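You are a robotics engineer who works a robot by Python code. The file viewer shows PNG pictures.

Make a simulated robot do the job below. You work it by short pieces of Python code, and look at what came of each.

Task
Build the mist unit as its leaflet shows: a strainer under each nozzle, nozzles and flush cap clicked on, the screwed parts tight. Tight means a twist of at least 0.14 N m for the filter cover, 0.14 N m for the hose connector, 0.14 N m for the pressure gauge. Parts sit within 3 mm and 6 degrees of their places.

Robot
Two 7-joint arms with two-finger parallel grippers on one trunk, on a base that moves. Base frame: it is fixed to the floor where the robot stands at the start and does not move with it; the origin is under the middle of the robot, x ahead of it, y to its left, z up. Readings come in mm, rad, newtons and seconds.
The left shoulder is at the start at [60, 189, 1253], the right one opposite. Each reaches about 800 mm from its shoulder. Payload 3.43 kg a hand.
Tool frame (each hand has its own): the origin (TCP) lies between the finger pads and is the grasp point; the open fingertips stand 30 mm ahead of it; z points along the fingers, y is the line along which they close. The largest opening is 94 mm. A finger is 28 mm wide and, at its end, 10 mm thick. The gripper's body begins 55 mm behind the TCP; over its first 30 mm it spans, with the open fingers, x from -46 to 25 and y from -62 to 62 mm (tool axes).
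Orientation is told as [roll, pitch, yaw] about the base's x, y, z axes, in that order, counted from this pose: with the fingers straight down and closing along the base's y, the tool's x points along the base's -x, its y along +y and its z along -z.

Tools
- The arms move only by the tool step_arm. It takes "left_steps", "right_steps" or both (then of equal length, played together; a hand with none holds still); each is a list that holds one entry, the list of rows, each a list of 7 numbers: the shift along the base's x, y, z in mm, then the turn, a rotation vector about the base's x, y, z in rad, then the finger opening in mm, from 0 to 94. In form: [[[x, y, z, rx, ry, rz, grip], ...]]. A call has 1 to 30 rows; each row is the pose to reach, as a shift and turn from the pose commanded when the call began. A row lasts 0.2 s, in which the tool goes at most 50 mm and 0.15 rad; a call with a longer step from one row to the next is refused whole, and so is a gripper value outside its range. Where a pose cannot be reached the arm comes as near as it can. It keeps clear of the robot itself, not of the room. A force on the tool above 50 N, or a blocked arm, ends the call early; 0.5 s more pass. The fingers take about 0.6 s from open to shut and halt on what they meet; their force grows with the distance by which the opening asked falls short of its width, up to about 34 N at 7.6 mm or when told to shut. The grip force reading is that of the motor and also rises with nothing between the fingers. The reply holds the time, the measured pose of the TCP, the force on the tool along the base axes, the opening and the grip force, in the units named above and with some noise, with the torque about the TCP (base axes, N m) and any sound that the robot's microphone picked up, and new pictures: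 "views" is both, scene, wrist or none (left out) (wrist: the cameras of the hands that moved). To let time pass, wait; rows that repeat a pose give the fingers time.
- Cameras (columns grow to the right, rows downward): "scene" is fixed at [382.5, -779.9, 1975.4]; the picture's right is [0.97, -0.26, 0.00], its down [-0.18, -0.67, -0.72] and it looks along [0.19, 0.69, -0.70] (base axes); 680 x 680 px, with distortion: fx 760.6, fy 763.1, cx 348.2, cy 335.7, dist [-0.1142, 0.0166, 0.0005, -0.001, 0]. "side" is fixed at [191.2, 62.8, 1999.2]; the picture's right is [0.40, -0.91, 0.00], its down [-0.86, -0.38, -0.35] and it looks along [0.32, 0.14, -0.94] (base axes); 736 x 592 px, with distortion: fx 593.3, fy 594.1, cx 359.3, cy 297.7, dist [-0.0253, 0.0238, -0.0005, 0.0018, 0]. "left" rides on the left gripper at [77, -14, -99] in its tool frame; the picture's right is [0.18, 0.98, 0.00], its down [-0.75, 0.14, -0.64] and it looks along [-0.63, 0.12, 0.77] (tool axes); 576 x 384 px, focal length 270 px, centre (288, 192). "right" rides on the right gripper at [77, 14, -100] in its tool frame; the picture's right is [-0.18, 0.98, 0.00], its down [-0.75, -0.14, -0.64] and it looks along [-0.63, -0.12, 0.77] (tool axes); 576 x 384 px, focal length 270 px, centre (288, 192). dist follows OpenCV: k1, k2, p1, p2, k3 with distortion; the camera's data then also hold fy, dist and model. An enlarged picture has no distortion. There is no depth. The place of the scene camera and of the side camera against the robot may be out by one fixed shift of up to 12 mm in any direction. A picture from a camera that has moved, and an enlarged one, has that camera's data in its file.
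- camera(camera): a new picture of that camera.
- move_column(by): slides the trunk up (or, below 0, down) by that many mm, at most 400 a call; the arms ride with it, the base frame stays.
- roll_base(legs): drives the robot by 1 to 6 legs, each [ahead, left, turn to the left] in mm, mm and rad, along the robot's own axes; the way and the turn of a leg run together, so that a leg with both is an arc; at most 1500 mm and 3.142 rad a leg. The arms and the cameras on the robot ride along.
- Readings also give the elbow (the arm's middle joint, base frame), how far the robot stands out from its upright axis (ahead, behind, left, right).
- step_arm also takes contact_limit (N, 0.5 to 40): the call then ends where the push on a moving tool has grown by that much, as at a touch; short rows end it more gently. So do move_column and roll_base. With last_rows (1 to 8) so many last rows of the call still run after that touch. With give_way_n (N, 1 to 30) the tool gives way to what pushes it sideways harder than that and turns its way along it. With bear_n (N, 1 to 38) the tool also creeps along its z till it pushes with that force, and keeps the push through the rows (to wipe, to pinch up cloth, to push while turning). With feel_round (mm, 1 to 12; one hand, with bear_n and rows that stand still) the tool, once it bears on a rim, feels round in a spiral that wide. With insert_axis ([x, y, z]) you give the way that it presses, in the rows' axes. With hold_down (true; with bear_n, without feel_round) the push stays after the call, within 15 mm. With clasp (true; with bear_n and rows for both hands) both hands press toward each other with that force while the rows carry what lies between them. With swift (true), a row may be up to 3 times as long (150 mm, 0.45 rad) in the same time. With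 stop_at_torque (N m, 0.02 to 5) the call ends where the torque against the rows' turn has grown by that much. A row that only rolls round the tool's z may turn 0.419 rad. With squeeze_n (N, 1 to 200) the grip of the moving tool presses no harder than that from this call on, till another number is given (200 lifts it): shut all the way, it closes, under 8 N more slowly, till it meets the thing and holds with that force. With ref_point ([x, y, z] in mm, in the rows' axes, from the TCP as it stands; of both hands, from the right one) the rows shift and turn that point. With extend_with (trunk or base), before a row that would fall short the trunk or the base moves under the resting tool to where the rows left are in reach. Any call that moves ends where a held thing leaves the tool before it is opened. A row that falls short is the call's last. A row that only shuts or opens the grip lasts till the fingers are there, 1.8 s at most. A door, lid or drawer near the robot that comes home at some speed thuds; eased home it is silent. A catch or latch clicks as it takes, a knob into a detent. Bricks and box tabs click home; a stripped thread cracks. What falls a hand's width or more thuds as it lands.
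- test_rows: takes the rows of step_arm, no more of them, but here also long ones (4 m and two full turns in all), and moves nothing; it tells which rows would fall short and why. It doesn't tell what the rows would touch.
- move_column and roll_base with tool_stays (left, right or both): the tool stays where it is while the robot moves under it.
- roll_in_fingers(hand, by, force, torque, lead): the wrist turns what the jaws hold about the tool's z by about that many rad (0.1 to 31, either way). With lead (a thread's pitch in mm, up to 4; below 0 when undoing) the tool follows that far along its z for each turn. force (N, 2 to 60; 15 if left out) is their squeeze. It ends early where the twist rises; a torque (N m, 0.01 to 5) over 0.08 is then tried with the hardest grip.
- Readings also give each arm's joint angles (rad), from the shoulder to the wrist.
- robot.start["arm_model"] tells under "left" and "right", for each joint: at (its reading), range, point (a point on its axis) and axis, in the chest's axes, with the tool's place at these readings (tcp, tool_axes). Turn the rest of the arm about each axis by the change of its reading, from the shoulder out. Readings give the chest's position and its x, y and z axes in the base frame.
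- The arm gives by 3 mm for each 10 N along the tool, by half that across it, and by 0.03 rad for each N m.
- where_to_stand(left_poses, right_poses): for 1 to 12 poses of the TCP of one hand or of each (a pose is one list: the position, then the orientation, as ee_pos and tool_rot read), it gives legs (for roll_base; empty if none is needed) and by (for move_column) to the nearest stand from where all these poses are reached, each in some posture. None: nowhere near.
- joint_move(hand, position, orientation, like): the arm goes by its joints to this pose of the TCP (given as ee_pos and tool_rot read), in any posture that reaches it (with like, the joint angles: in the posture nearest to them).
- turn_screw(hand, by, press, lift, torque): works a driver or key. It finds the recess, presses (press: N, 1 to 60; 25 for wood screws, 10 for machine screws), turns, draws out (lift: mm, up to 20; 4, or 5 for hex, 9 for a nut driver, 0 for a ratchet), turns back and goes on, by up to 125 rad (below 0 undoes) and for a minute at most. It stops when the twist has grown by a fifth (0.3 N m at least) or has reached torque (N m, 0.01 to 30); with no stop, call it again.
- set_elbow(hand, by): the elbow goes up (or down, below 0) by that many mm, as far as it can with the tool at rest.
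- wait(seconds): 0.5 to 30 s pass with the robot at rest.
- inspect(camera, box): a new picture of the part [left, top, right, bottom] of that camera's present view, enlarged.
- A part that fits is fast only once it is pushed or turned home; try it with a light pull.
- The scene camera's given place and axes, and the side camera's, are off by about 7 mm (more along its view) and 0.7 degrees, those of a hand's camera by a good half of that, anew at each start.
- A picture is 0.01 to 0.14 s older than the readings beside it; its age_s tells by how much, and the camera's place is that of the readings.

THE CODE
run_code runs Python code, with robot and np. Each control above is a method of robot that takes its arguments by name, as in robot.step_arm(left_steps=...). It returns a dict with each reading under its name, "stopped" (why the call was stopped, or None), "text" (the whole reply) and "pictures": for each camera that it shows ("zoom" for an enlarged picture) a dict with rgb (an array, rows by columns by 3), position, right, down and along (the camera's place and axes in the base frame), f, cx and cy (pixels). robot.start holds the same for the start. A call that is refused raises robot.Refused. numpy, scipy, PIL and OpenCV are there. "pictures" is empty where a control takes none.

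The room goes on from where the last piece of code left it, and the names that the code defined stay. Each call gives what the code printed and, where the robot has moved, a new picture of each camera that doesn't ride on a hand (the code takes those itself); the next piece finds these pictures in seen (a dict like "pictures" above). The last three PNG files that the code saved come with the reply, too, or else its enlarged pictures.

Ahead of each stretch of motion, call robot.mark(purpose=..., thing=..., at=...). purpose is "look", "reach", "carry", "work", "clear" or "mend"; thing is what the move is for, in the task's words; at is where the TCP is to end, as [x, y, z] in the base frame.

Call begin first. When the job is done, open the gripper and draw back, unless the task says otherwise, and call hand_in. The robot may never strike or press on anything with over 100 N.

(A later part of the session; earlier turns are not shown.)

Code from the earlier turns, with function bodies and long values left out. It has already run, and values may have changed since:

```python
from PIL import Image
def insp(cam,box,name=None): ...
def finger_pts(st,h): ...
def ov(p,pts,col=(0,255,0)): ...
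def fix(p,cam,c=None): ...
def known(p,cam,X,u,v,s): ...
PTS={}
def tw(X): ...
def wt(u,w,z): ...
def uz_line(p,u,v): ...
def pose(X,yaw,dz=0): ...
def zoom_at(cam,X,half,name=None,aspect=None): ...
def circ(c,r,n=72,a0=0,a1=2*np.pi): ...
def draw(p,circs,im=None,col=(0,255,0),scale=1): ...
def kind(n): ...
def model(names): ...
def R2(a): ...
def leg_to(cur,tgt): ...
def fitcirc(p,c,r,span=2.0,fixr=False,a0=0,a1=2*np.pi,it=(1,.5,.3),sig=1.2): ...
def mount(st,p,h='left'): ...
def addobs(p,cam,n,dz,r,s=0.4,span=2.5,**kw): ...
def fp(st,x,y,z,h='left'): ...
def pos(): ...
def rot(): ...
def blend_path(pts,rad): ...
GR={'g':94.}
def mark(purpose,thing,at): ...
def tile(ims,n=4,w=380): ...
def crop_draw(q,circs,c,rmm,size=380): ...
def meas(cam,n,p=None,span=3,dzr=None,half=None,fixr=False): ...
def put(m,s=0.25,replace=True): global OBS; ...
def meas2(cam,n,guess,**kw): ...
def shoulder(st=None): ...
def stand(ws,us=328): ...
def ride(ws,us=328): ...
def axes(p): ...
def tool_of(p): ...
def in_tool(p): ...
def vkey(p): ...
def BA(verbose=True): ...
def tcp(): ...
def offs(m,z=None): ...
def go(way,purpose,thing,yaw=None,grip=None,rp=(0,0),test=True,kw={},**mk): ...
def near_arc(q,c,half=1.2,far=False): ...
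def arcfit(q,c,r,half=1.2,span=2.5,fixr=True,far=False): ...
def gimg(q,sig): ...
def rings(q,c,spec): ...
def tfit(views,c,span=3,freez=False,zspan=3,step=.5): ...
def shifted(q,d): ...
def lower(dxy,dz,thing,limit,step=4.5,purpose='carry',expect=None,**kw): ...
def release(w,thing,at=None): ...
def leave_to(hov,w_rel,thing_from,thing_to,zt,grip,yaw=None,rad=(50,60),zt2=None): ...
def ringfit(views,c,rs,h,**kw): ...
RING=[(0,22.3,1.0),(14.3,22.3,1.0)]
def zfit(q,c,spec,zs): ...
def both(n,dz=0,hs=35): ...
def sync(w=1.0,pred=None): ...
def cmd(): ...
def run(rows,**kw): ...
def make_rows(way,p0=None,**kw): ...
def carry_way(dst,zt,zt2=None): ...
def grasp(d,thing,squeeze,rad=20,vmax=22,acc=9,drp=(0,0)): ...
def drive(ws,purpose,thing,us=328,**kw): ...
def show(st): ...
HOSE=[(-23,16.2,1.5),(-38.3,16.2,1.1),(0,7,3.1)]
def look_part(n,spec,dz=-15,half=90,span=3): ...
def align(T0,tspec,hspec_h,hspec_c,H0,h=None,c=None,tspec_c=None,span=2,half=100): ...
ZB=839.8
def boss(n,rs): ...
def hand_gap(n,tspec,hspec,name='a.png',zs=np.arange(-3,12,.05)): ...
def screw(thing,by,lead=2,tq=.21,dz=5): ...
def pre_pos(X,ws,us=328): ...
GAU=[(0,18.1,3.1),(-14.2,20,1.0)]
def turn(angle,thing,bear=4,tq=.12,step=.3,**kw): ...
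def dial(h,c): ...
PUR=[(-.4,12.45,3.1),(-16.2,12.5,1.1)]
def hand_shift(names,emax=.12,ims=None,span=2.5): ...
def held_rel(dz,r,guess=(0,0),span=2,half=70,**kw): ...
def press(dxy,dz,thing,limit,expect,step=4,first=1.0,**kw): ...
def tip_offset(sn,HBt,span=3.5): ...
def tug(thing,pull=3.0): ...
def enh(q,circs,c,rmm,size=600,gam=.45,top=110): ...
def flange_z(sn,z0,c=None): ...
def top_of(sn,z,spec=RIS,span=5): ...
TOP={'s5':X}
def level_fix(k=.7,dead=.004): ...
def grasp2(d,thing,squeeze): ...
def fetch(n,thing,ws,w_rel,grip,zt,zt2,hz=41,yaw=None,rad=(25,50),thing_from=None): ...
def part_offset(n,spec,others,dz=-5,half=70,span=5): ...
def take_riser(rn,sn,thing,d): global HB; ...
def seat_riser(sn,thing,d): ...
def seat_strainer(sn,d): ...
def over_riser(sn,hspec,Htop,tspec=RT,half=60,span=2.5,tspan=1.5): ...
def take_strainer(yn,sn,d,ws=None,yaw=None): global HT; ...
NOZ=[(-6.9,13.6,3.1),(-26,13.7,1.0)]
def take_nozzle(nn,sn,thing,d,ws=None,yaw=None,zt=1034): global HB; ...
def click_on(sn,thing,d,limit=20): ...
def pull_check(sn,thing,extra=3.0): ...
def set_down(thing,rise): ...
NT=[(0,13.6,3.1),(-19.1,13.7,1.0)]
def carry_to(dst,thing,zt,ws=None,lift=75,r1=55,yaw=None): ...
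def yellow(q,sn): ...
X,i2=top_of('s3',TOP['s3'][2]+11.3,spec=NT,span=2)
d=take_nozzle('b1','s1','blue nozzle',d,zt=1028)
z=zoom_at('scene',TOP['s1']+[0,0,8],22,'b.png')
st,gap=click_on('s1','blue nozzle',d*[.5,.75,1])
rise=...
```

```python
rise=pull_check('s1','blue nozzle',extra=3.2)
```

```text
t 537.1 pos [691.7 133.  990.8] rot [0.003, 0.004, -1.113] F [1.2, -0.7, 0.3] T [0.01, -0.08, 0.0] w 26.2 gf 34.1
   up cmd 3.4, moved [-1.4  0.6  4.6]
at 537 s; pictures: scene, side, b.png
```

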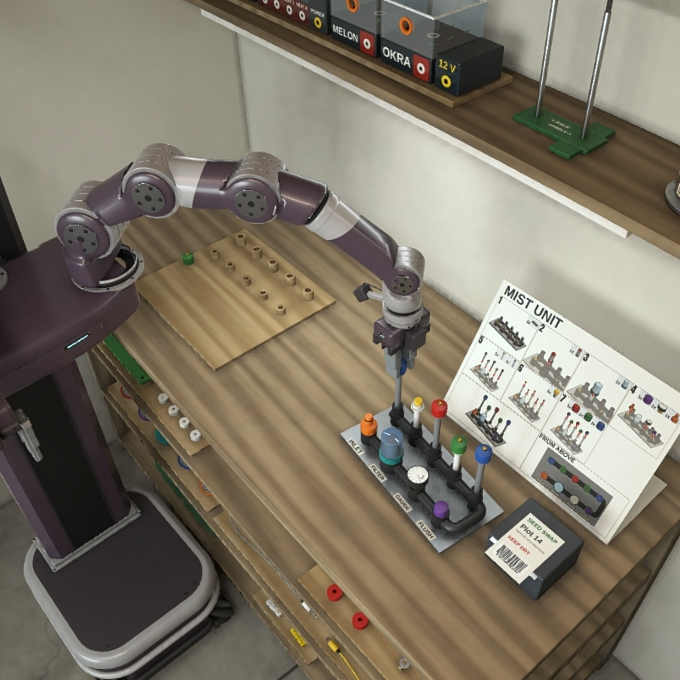

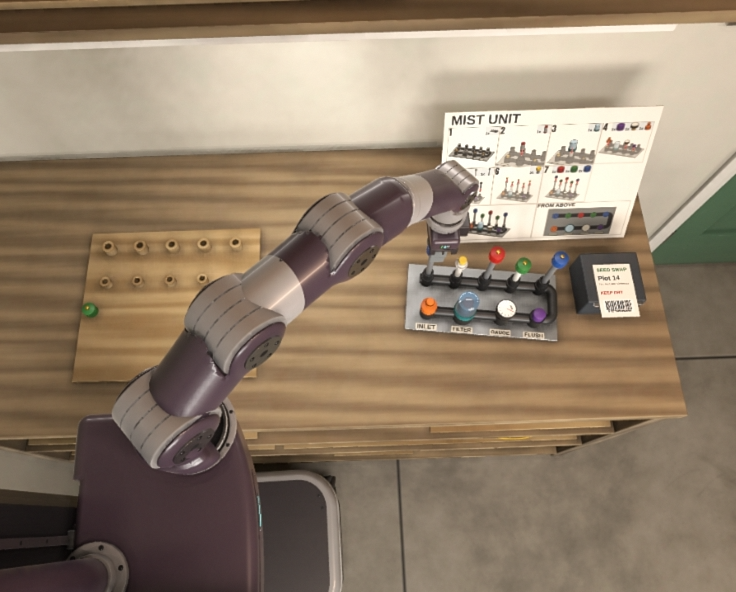

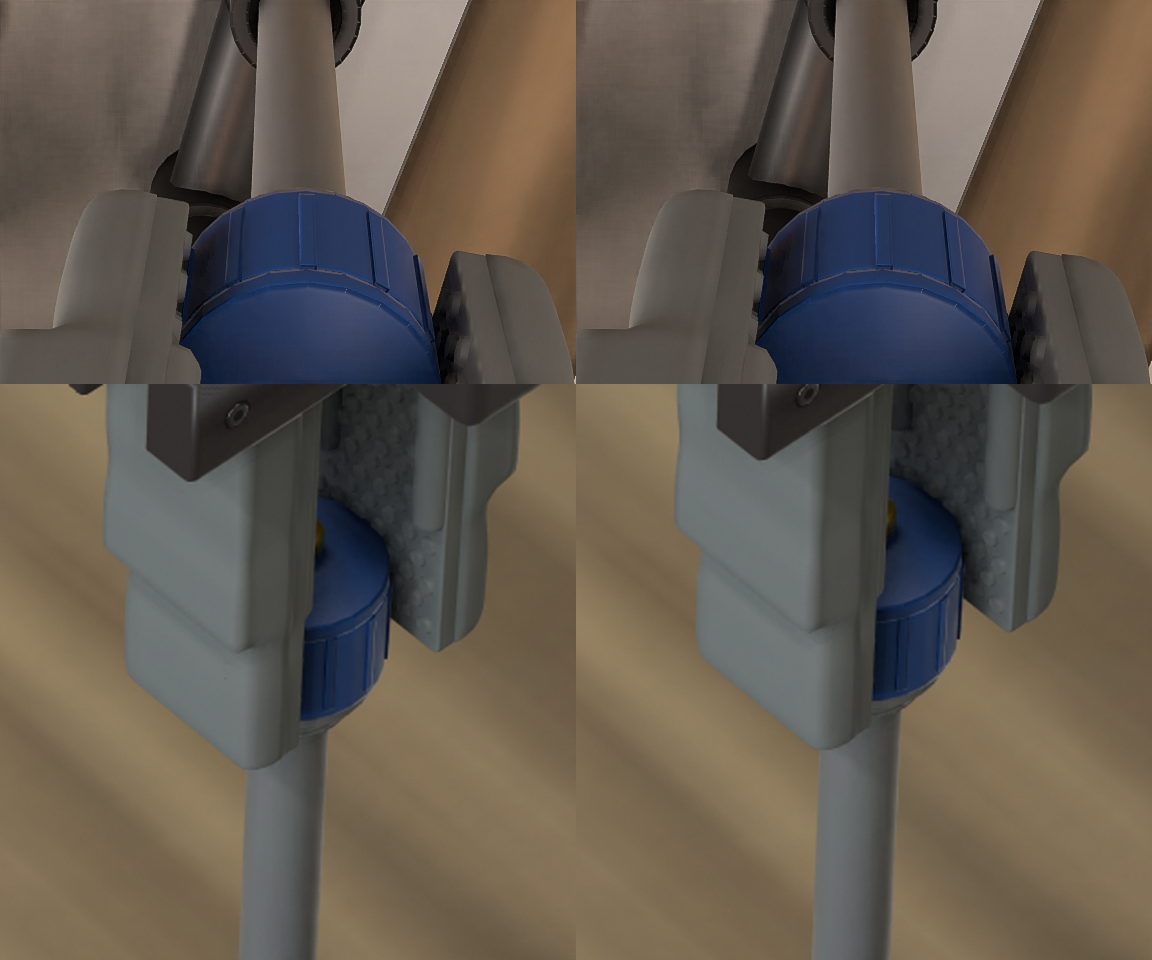

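```python
set_down('blue nozzle',3.6)
fetch('g1','green nozzle',294,42,42,1034,955,hz=43,rad=(20,75))
d,d2=part_offset('g1',NOZ,[],dz=-12,half=85,span=6)
X,i2=top_of('s1',TOP['s1'][2]+11.3,spec=NT,span=2);print('expected z',TOP['s1'][2]+11.3);Image.fromarray(tile(i2,n=2)).save('b.png')
```

```text
t 537.6 pos [693.2 133.1 987.2] rot [0.0, 0.004, -1.113] F [-0.2, -0.6, -1.5] T [-0.03, 0.04, 0.02] w 26.2 gf 33.9
t 542.7 pos [370.7 688.9 877.3] rot [-0.004, 0.003, -1.106] F [-0.6, 0.4, -0.4] T [-0.01, 0.01, 0.01] w 42.3 gf 0.0
t 544.4 pos [336.1 761.6 877.5] rot [-0.002, 0.004, -1.108] F [-1.4, -0.7, 0.4] T [0.02, -0.01, 0.03] w 42.3 gf 0.1
   shoulder [327.8 291.6] heading err -0.004
hover error [ 0.8  0.9 -0.2] [2.208, 0.819, 0.745, 1.278, -0.016, 0.298, -2.215]
g1 hand camera offset [  0.2  -0.7 -42.8] by map [ -0.8  -0.9 -42.8]
    g1 [0.3 1.9] r 14.27 e 0.12
   by features [ -0.2  -0.1 -42.9]
s1 top [691.3 136.  973.9] lean [-0.3  0.3]
expected z 974.0337724791436
at 544 s; pictures: scene, side, a.png, b.png
```

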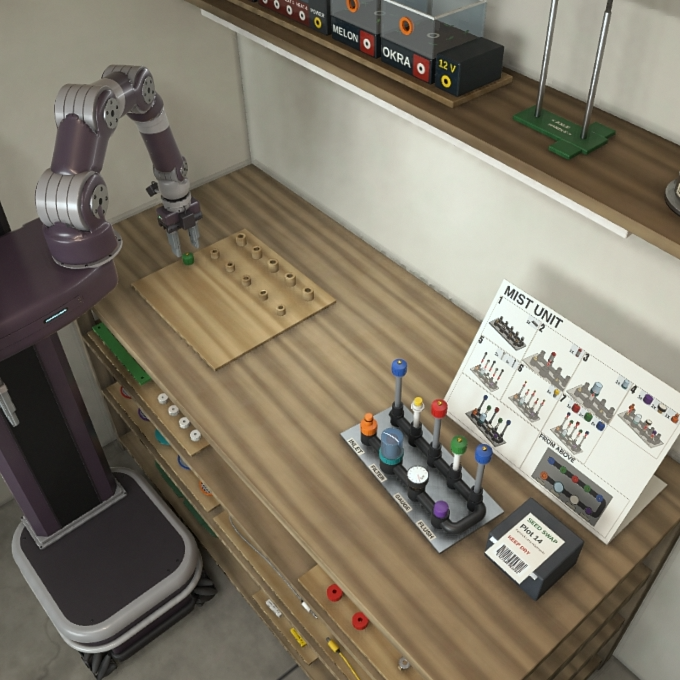

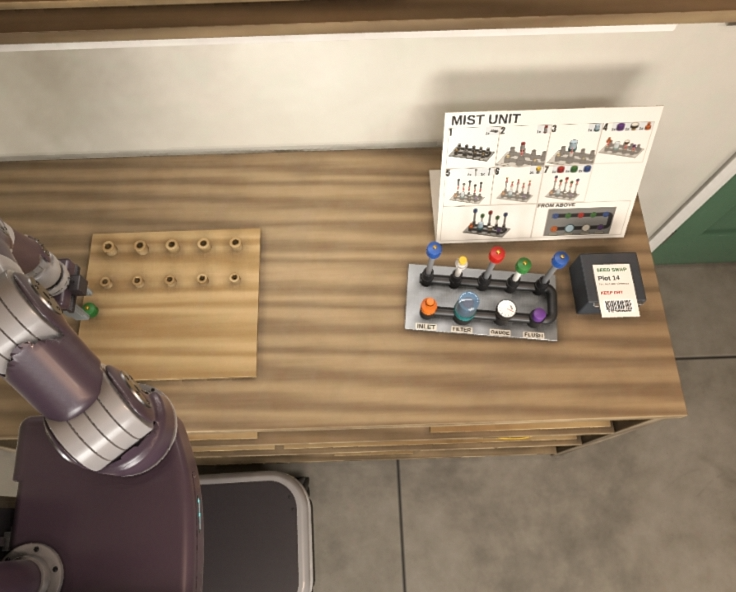

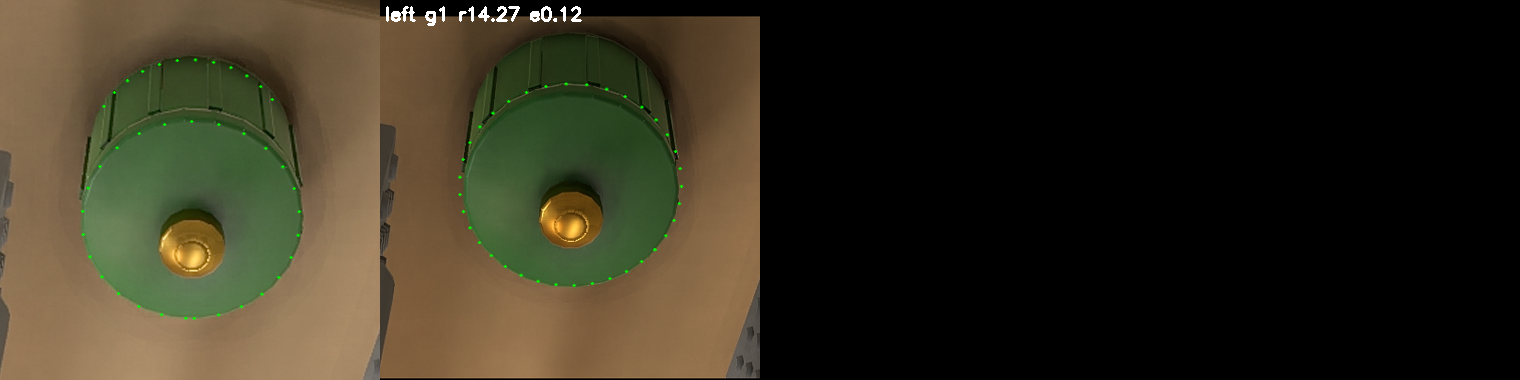

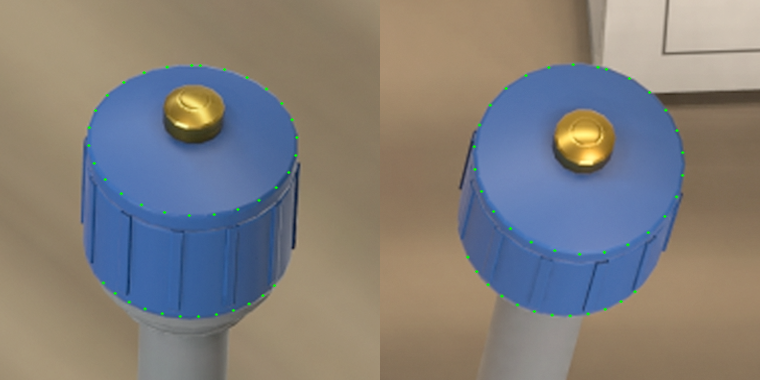

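```python
d=take_nozzle('g1','s2','green nozzle',(d+d2)/2,ws=135,zt=1040)
z=zoom_at('scene',TOP['s2']+[0,0,8],35,'b.png');print('yellow px',yellow(fix(z,'scene'),'s2'))
```

```text
t 546.0 pos [336.7 760.2 840.3] rot [-0.006, 0.003, -1.11] F [0.5, -0.1, -0.6] T [0.0, -0.01, -0.01] w 26.7 gf 34.1
tips above bottom 2.0932065377605795
t 549.6 pos [ 548.1  387.1 1031.1] rot [-0.006, 0.005, -1.11] F [0.4, -0.3, -0.5] T [0.01, 0.01, 0.03] w 26.7 gf 34.2
t 551.6 pos [ 617.8  250.2 1031.2] rot [-0.003, 0.003, -1.105] F [0.0, -0.1, 0.1] T [-0.02, -0.01, 0.0] w 26.7 gf 34.5
   shoulder [331.3 143.8] heading err 0.001
t 553.7 pos [710.4  78.5 969.5] rot [-0.003, 0.003, -1.105] F [0.4, 0.2, -0.6] T [-0.01, -0.02, -0.01] w 26.7 gf 34.7
hover error [-1.2 -0.4  0.9] [0.702, 0.974, 0.403, 0.969, 0.002, 0.801, -0.723]
riser shift [ 0.4 -0.2] held rel [ -0.8   0.6 -12.8] to go [  2.2  -0.4 -34. ] by map [  1.8  -0.2 -34. ]
yellow px 1101
at 554 s; pictures: scene, side, a.png, b.png
```

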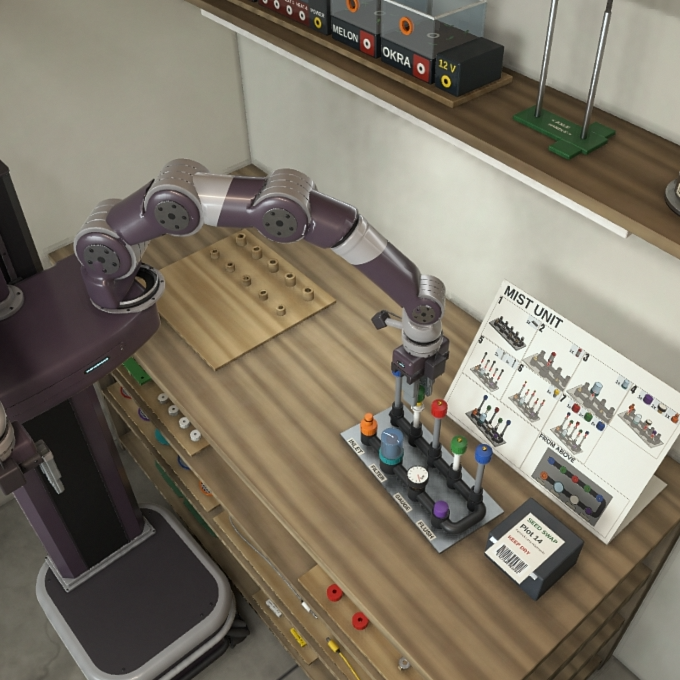

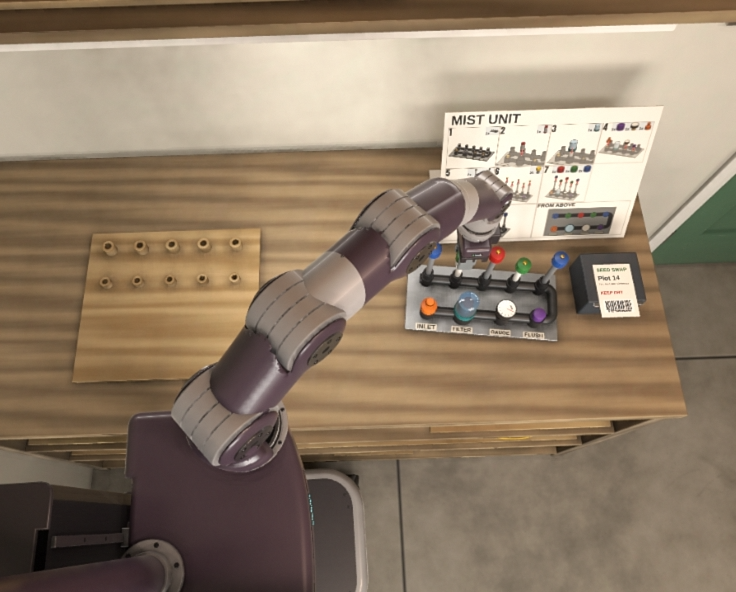

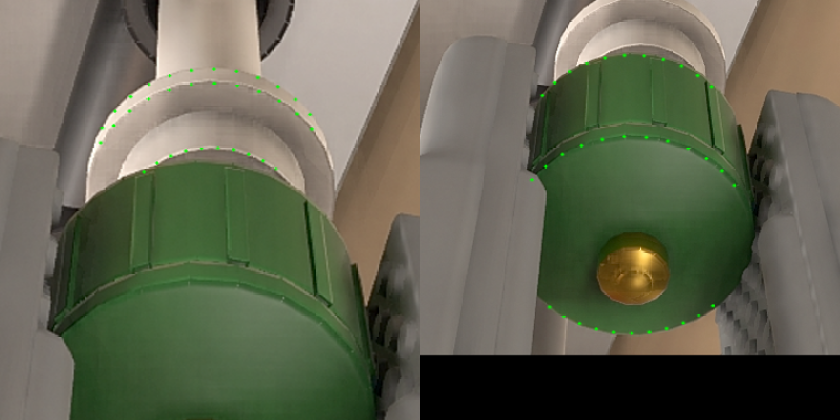

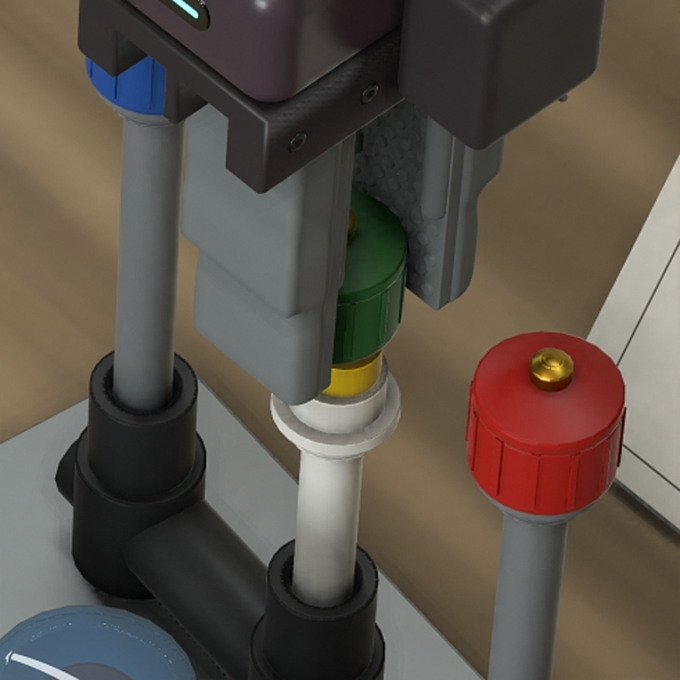

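```python
st,gap=click_on('s2','green nozzle',d*[.65,.6,1])
if 'snap' in st['text'] and gap<1.5: rise=pull_check('s2','green nozzle',extra=3.2)
else: zoom_at('scene',TOP['s2'],25,'c.png');zoom_at('left',pos()-[0,0,30],80,'b.png')
```

```text
t 555.5 pos [712.6  77.5 945.9] rot [-0.003, -0.001, -1.107] F [0.0, 0.3, 15.8] T [-0.01, 0.08, 0.02] w 26.7 gf 33.7
   | heard: snap
   moved [  2.3  -0.7 -24. ]
gap to flange by hand height -1.1284877055312563
t 556.4 pos [712.3  78.3 949.2] rot [-0.003, 0.003, -1.106] F [0.3, -0.5, 0.1] T [-0.05, -0.1, -0.02] w 26.7 gf 34.6
   up cmd 10.8, moved [-0.2  1.7  2.9]
at 556 s; pictures: scene, side, b.png
```

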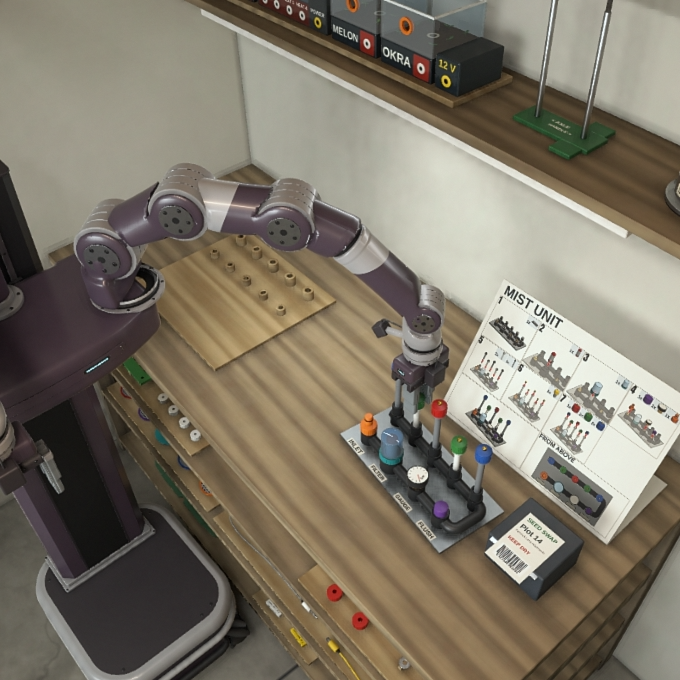

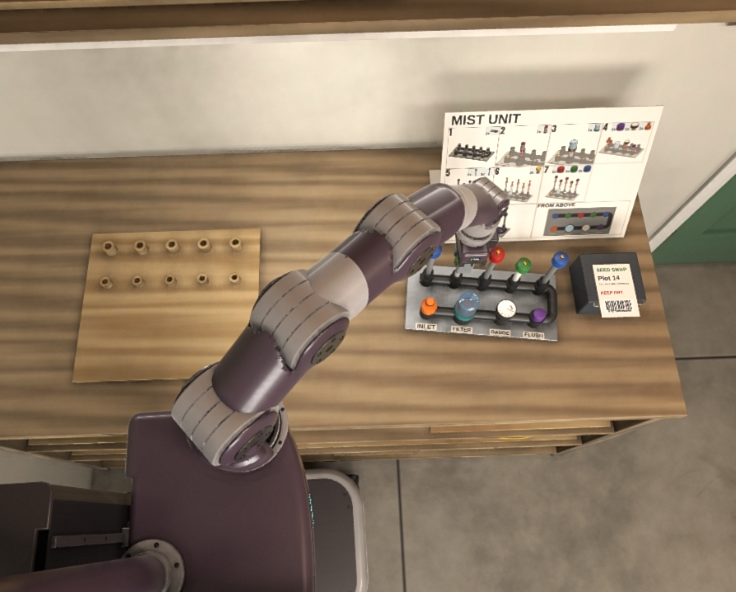

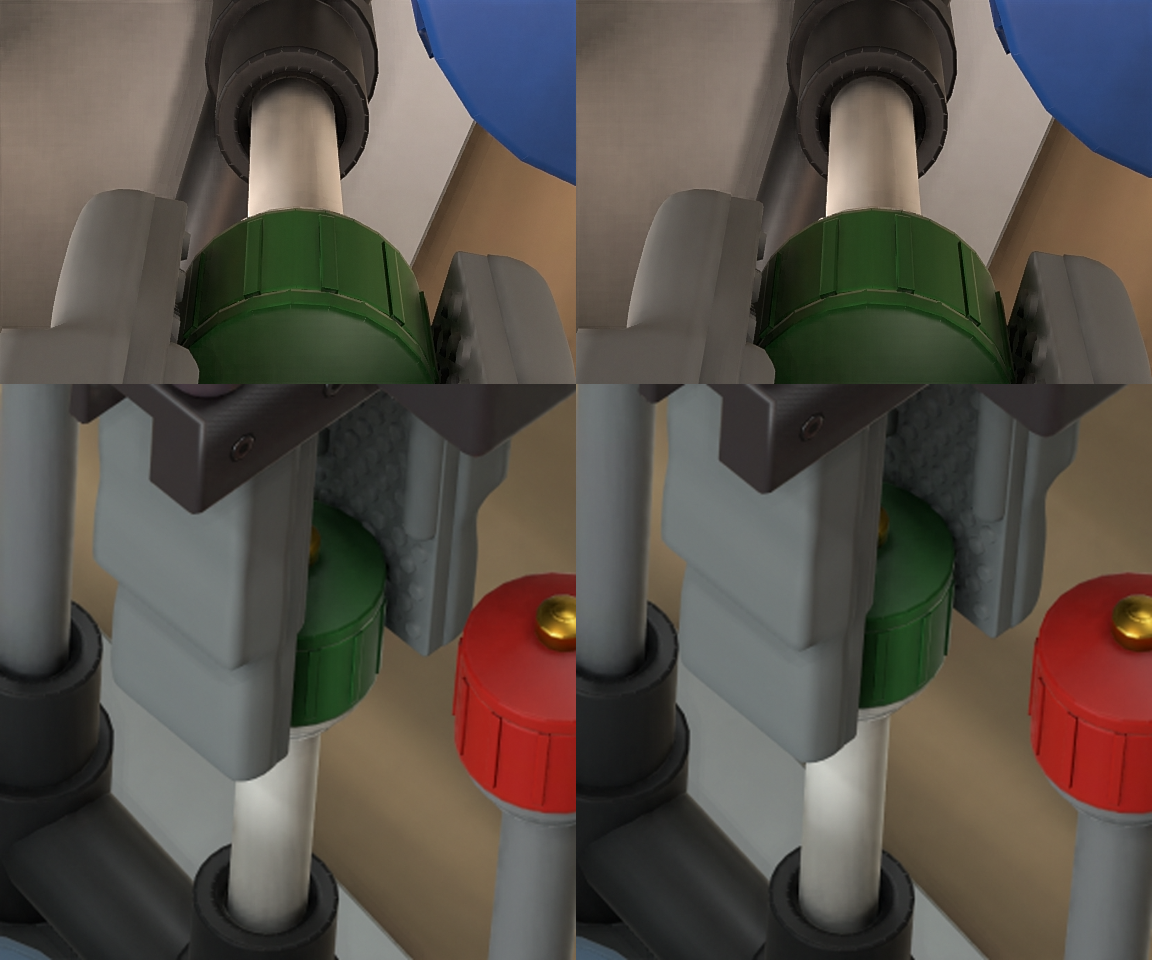

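```python
set_down('green nozzle',rise)
end=wt(590,20,1075);p0=cmd()
rows=make_rows([np.r_[p0[:2],1050],end],grip=94,g0=42,r0=np.r_[GR['rp'],rot()[2]],rad=[30],gspan=(.35,.9))
rows=[[0,0,0,0,0,0,42.]]+rows
t=robot.test_rows(left_steps=[rows])['text'];assert t.startswith('every row'),t
mark('clear','mist unit',end);run(rows)
ims=[]
for sn in['s1','s2','s3','s4','s5']:
    X,i2=top_of(sn,TOP[sn][2]+11.3,spec=NT,span=2);print('     dz from seated %.1f'%(X[2]-TOP[sn][2]-11.3));ims+=i2
def chk(n,c0,spec):
    qa=fix(zoom_at('scene',c0,35),'scene');qb=fix(zoom_at('side',c0,35),'side')
    X,im=tfit([(qa,spec),(qb,spec)],c0,span=1.5,freez=True,zspan=1.5,step=.5);print(n,'off its place',X-c0);return im
i3=chk('hose',np.r_[PTS['inlet'][:2],ZB+38.8],HOSE)+chk('cover',np.r_[PTS['filter'][:2],ZB],RING)+chk('gauge',np.r_[PTS['gauge'][:2],ZB+29.9],GAU)+chk('flush cap',np.r_[PTS['flush'][:2],ZB+16.2],PUR)
Image.fromarray(tile(ims[0::2]+ims[1::2]+i3[0::2]+[0*i3[0]]+i3[1::2],n=5,w=260)).save('a.png')
insp('scene',[320,335,530,560],'b.png');insp('side',[395,195,635,350],'c.png');
```

```text
t 556.9 pos [711.8  79.  946.3] rot [-0.004, 0.001, -1.106] F [0.5, -1.5, 1.2] T [-0.13, -0.04, 0.01] w 26.7 gf 33.9
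t 560.2 pos [ 521.1  279.9 1074.7] rot [-0.002, 0.006, -1.109] F [-0.1, 0.6, -0.4] T [0.0, 0.01, 0.0] w 92.3 gf 0.0
s1 top [691.3 136.  973.9] lean [-0.3  0.3]
     dz from seated -0.1
s2 top [711.4  79.2 933.4] lean [-0.2  0. ]
     dz from seated -0.6
s3 top [730.8  22.8 973.9] lean [-0.6  0.3]
     dz from seated -0.3
s4 top [751.  -34.  933.5] lean [-0.2 -0. ]
     dz from seated -0.4
s5 top [770.6 -90.4 973.7] lean [-0.5  0.2]
     dz from seated -0.1
hose off its place [-0.1 -0.6  1.5]
cover off its place [-0.   0.2 -0.4]
gauge off its place [-0.1 -0.   0.1]
flush cap off its place [-0.3 -0.2  0.2]
at 560 s; pictures: scene, side, a.png, b.png, c.png
```

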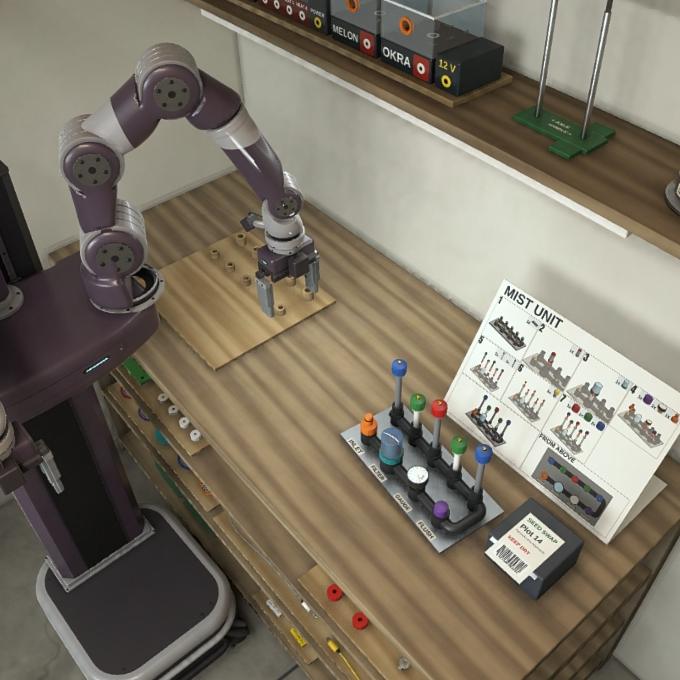

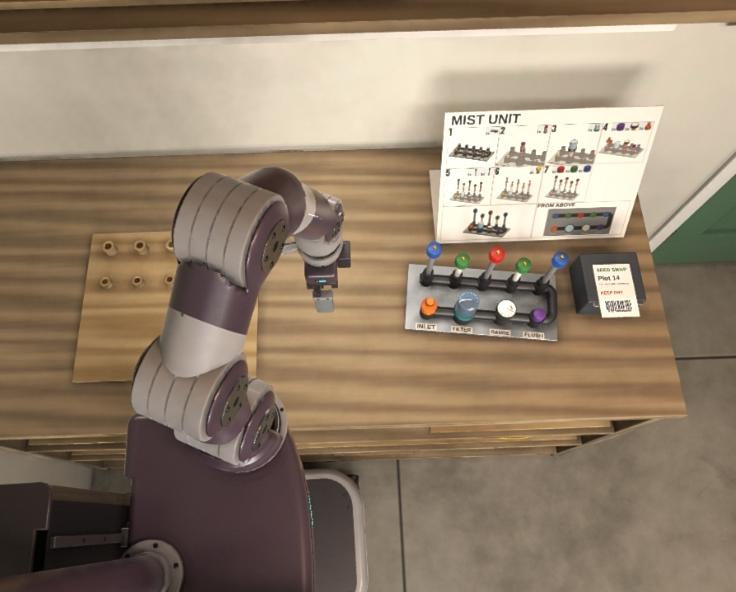

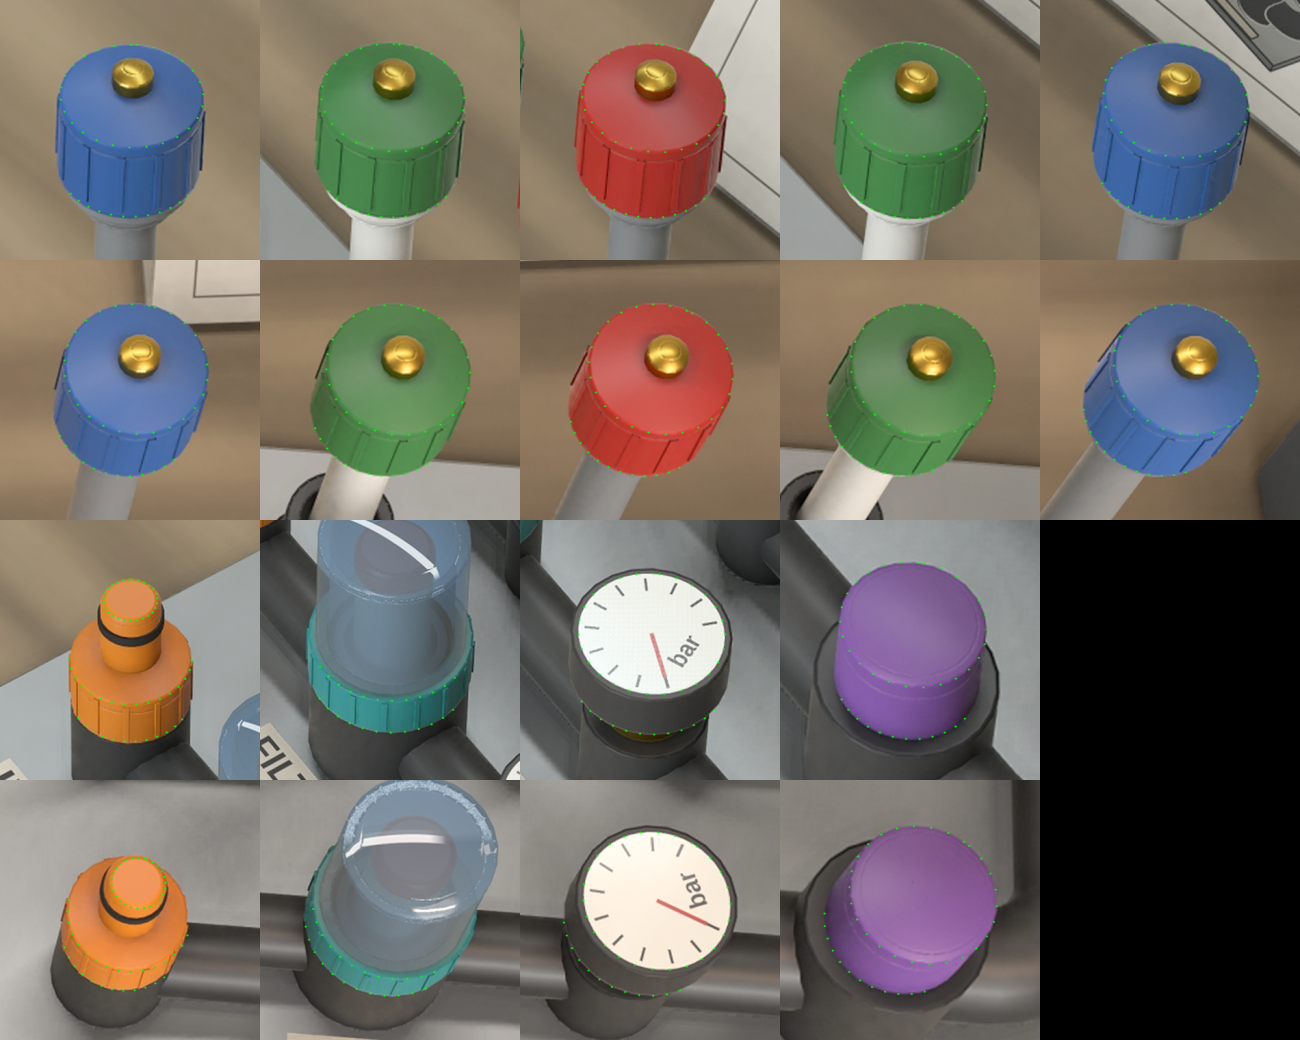

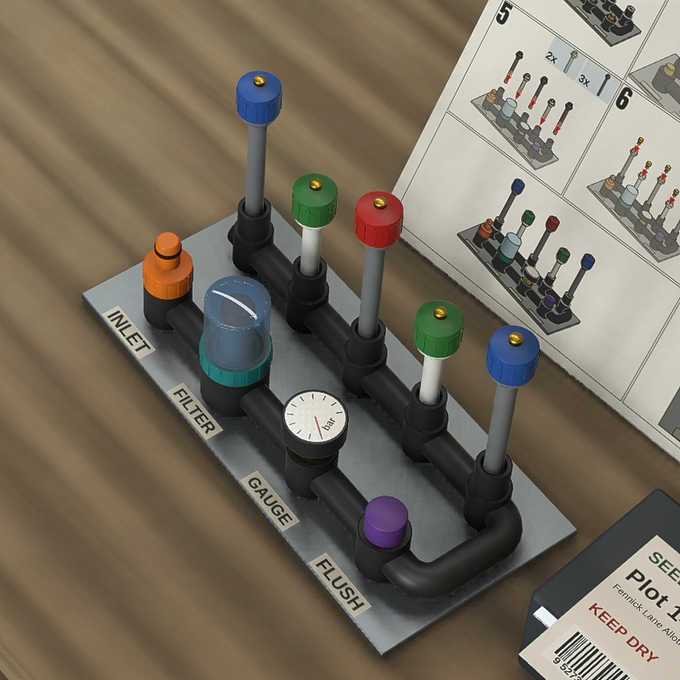

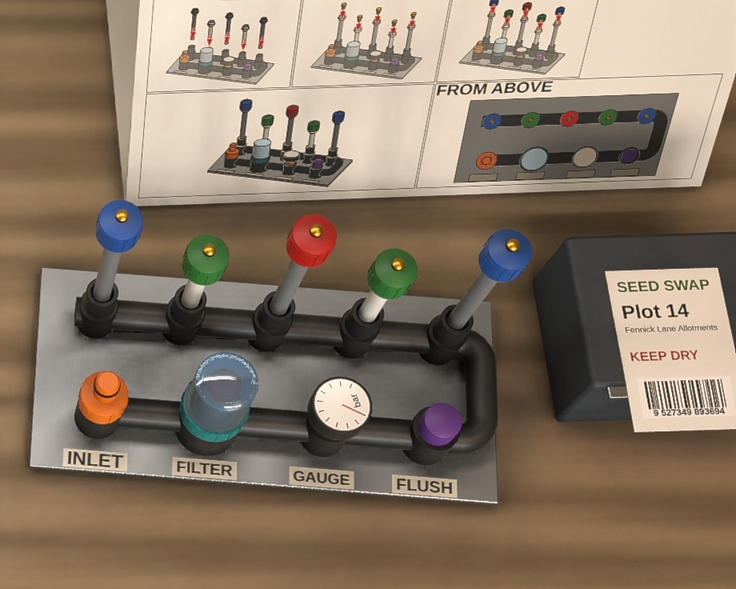

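```python
from PIL import Image
a = robot.camera(camera="scene")
b = robot.camera(camera="side")
Image.fromarray(np.asarray(a["pictures"]["scene"]["rgb"]).astype("uint8")).save("final_scene.png")
Image.fromarray(np.asarray(b["pictures"]["side"]["rgb"]).astype("uint8")).save("final_side.png")
print(a["text"][:800])
try:
    print(PTS)
except Exception as e:
    print(e)
```

```text
taken
{'b1': array([334.2, 603.2, 834.5]), 'b2': array([350.5, 463.2, 834.5]), 'c1': array([574.4, 135.6, 806.1]), 'c2': array([ 680.5, -164.3,  806.1]), 'c3': array([ 820.9, -114.7,  806.1]), 'cart': array([357.9, 647.3, 860. ]), 'cover': array([443. , 487.5, 860.4]), 'filter': array([650.1,  36.5, 851.8]), 'flush': array([ 699.8, -104.6,  850.7]), 'g1': array([335.1, 761.5, 834.6]), 'g2': array([558.2, 527. , 834.6]), 'gauge': array([676.7, -38.7, 850.6]), 'gaugetop': array([318.6, 668.2, 838.2]), 'hose': array([332.7, 525.3, 847.1]), 'inlet': array([625.1, 107.3, 851.6]), 'purple': array([382.2, 603.2, 824.5]), 'r1': array([475.5, 800.2, 933.3]), 'r2': array([505.5, 737.7, 893.5]), 'r3': array([536.3, 674.5, 933.2]), 'r4': array([566.9, 611.9, 893.5]), 'r5': array([597.4, 549. , 933.3]), 'red': array([219.9, 704.4, 834.5]), 's1': array([691.6, 135.7, 859.6]), 's2': array([711.6,  79.2, 859.6]), 's3': array([731.4,  22.6, 859.7]), 's4': array([751.3, -34. , 859.6]), 's5': array([771.1, -90.6, 859.6]), 't1': array([659.8, 524.5, 803.8]), 't2': array([355.1, 374.2, 807.5]), 't3': array([493.3, 866.9, 805.4]), 't4': array([189.3, 715.7, 806. ]), 'y1': array([402.8, 765.3, 833.4]), 'y2': array([433.5, 702.6, 833.4]), 'y3': array([464.1, 639.6, 833.4]), 'y4': array([494.9, 576.9, 833.4]), 'y5': array([525.7, 514. , 833.4]), 'gdial': array([676.5, -38.9, 870. ]), 'T5': array([770.7, -90.2, 962.5]),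 'T4': array([751.2, -34. , 922.6]), 'T3': array([731. ,  22.7, 962.9]), 'T2': array([711.5,  79.2, 922.7]), 'T1': array([691.7, 136.1, 962.7])}
at 560 s; pictures: final_scene.png, final_side.png
```

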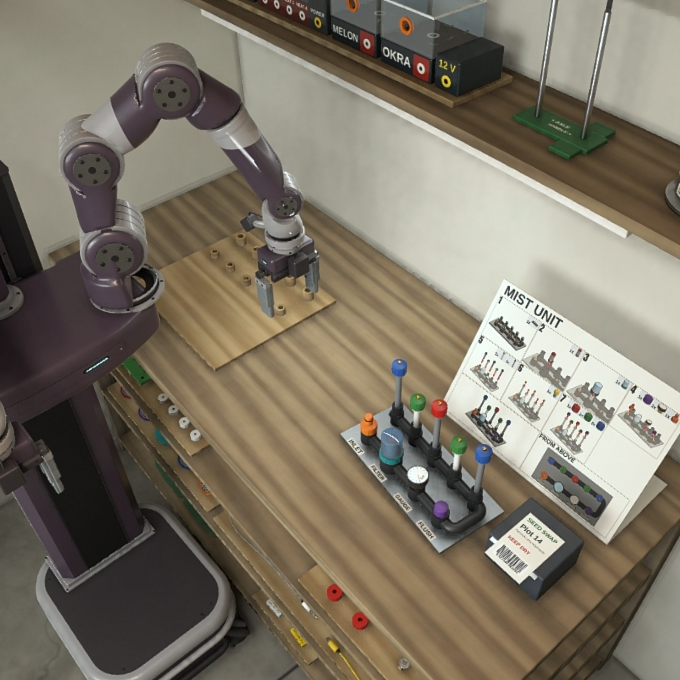

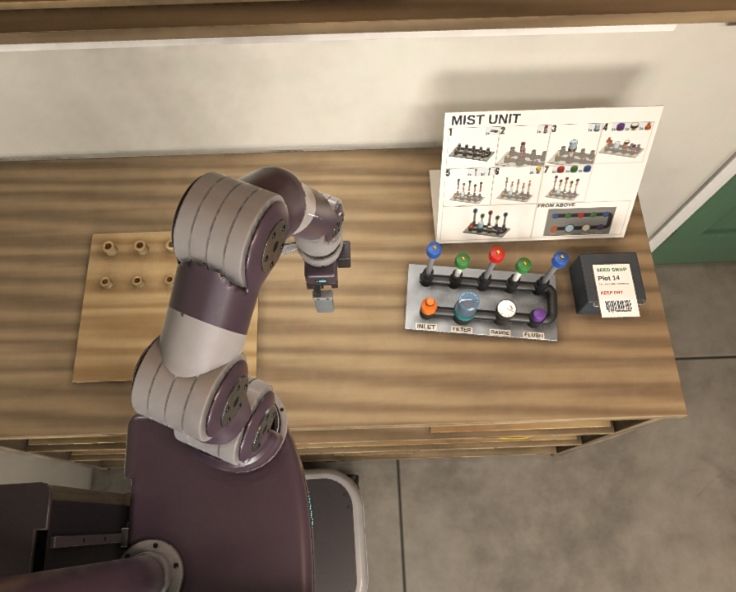

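Request:
hand_in()

```text
Handed in.
```

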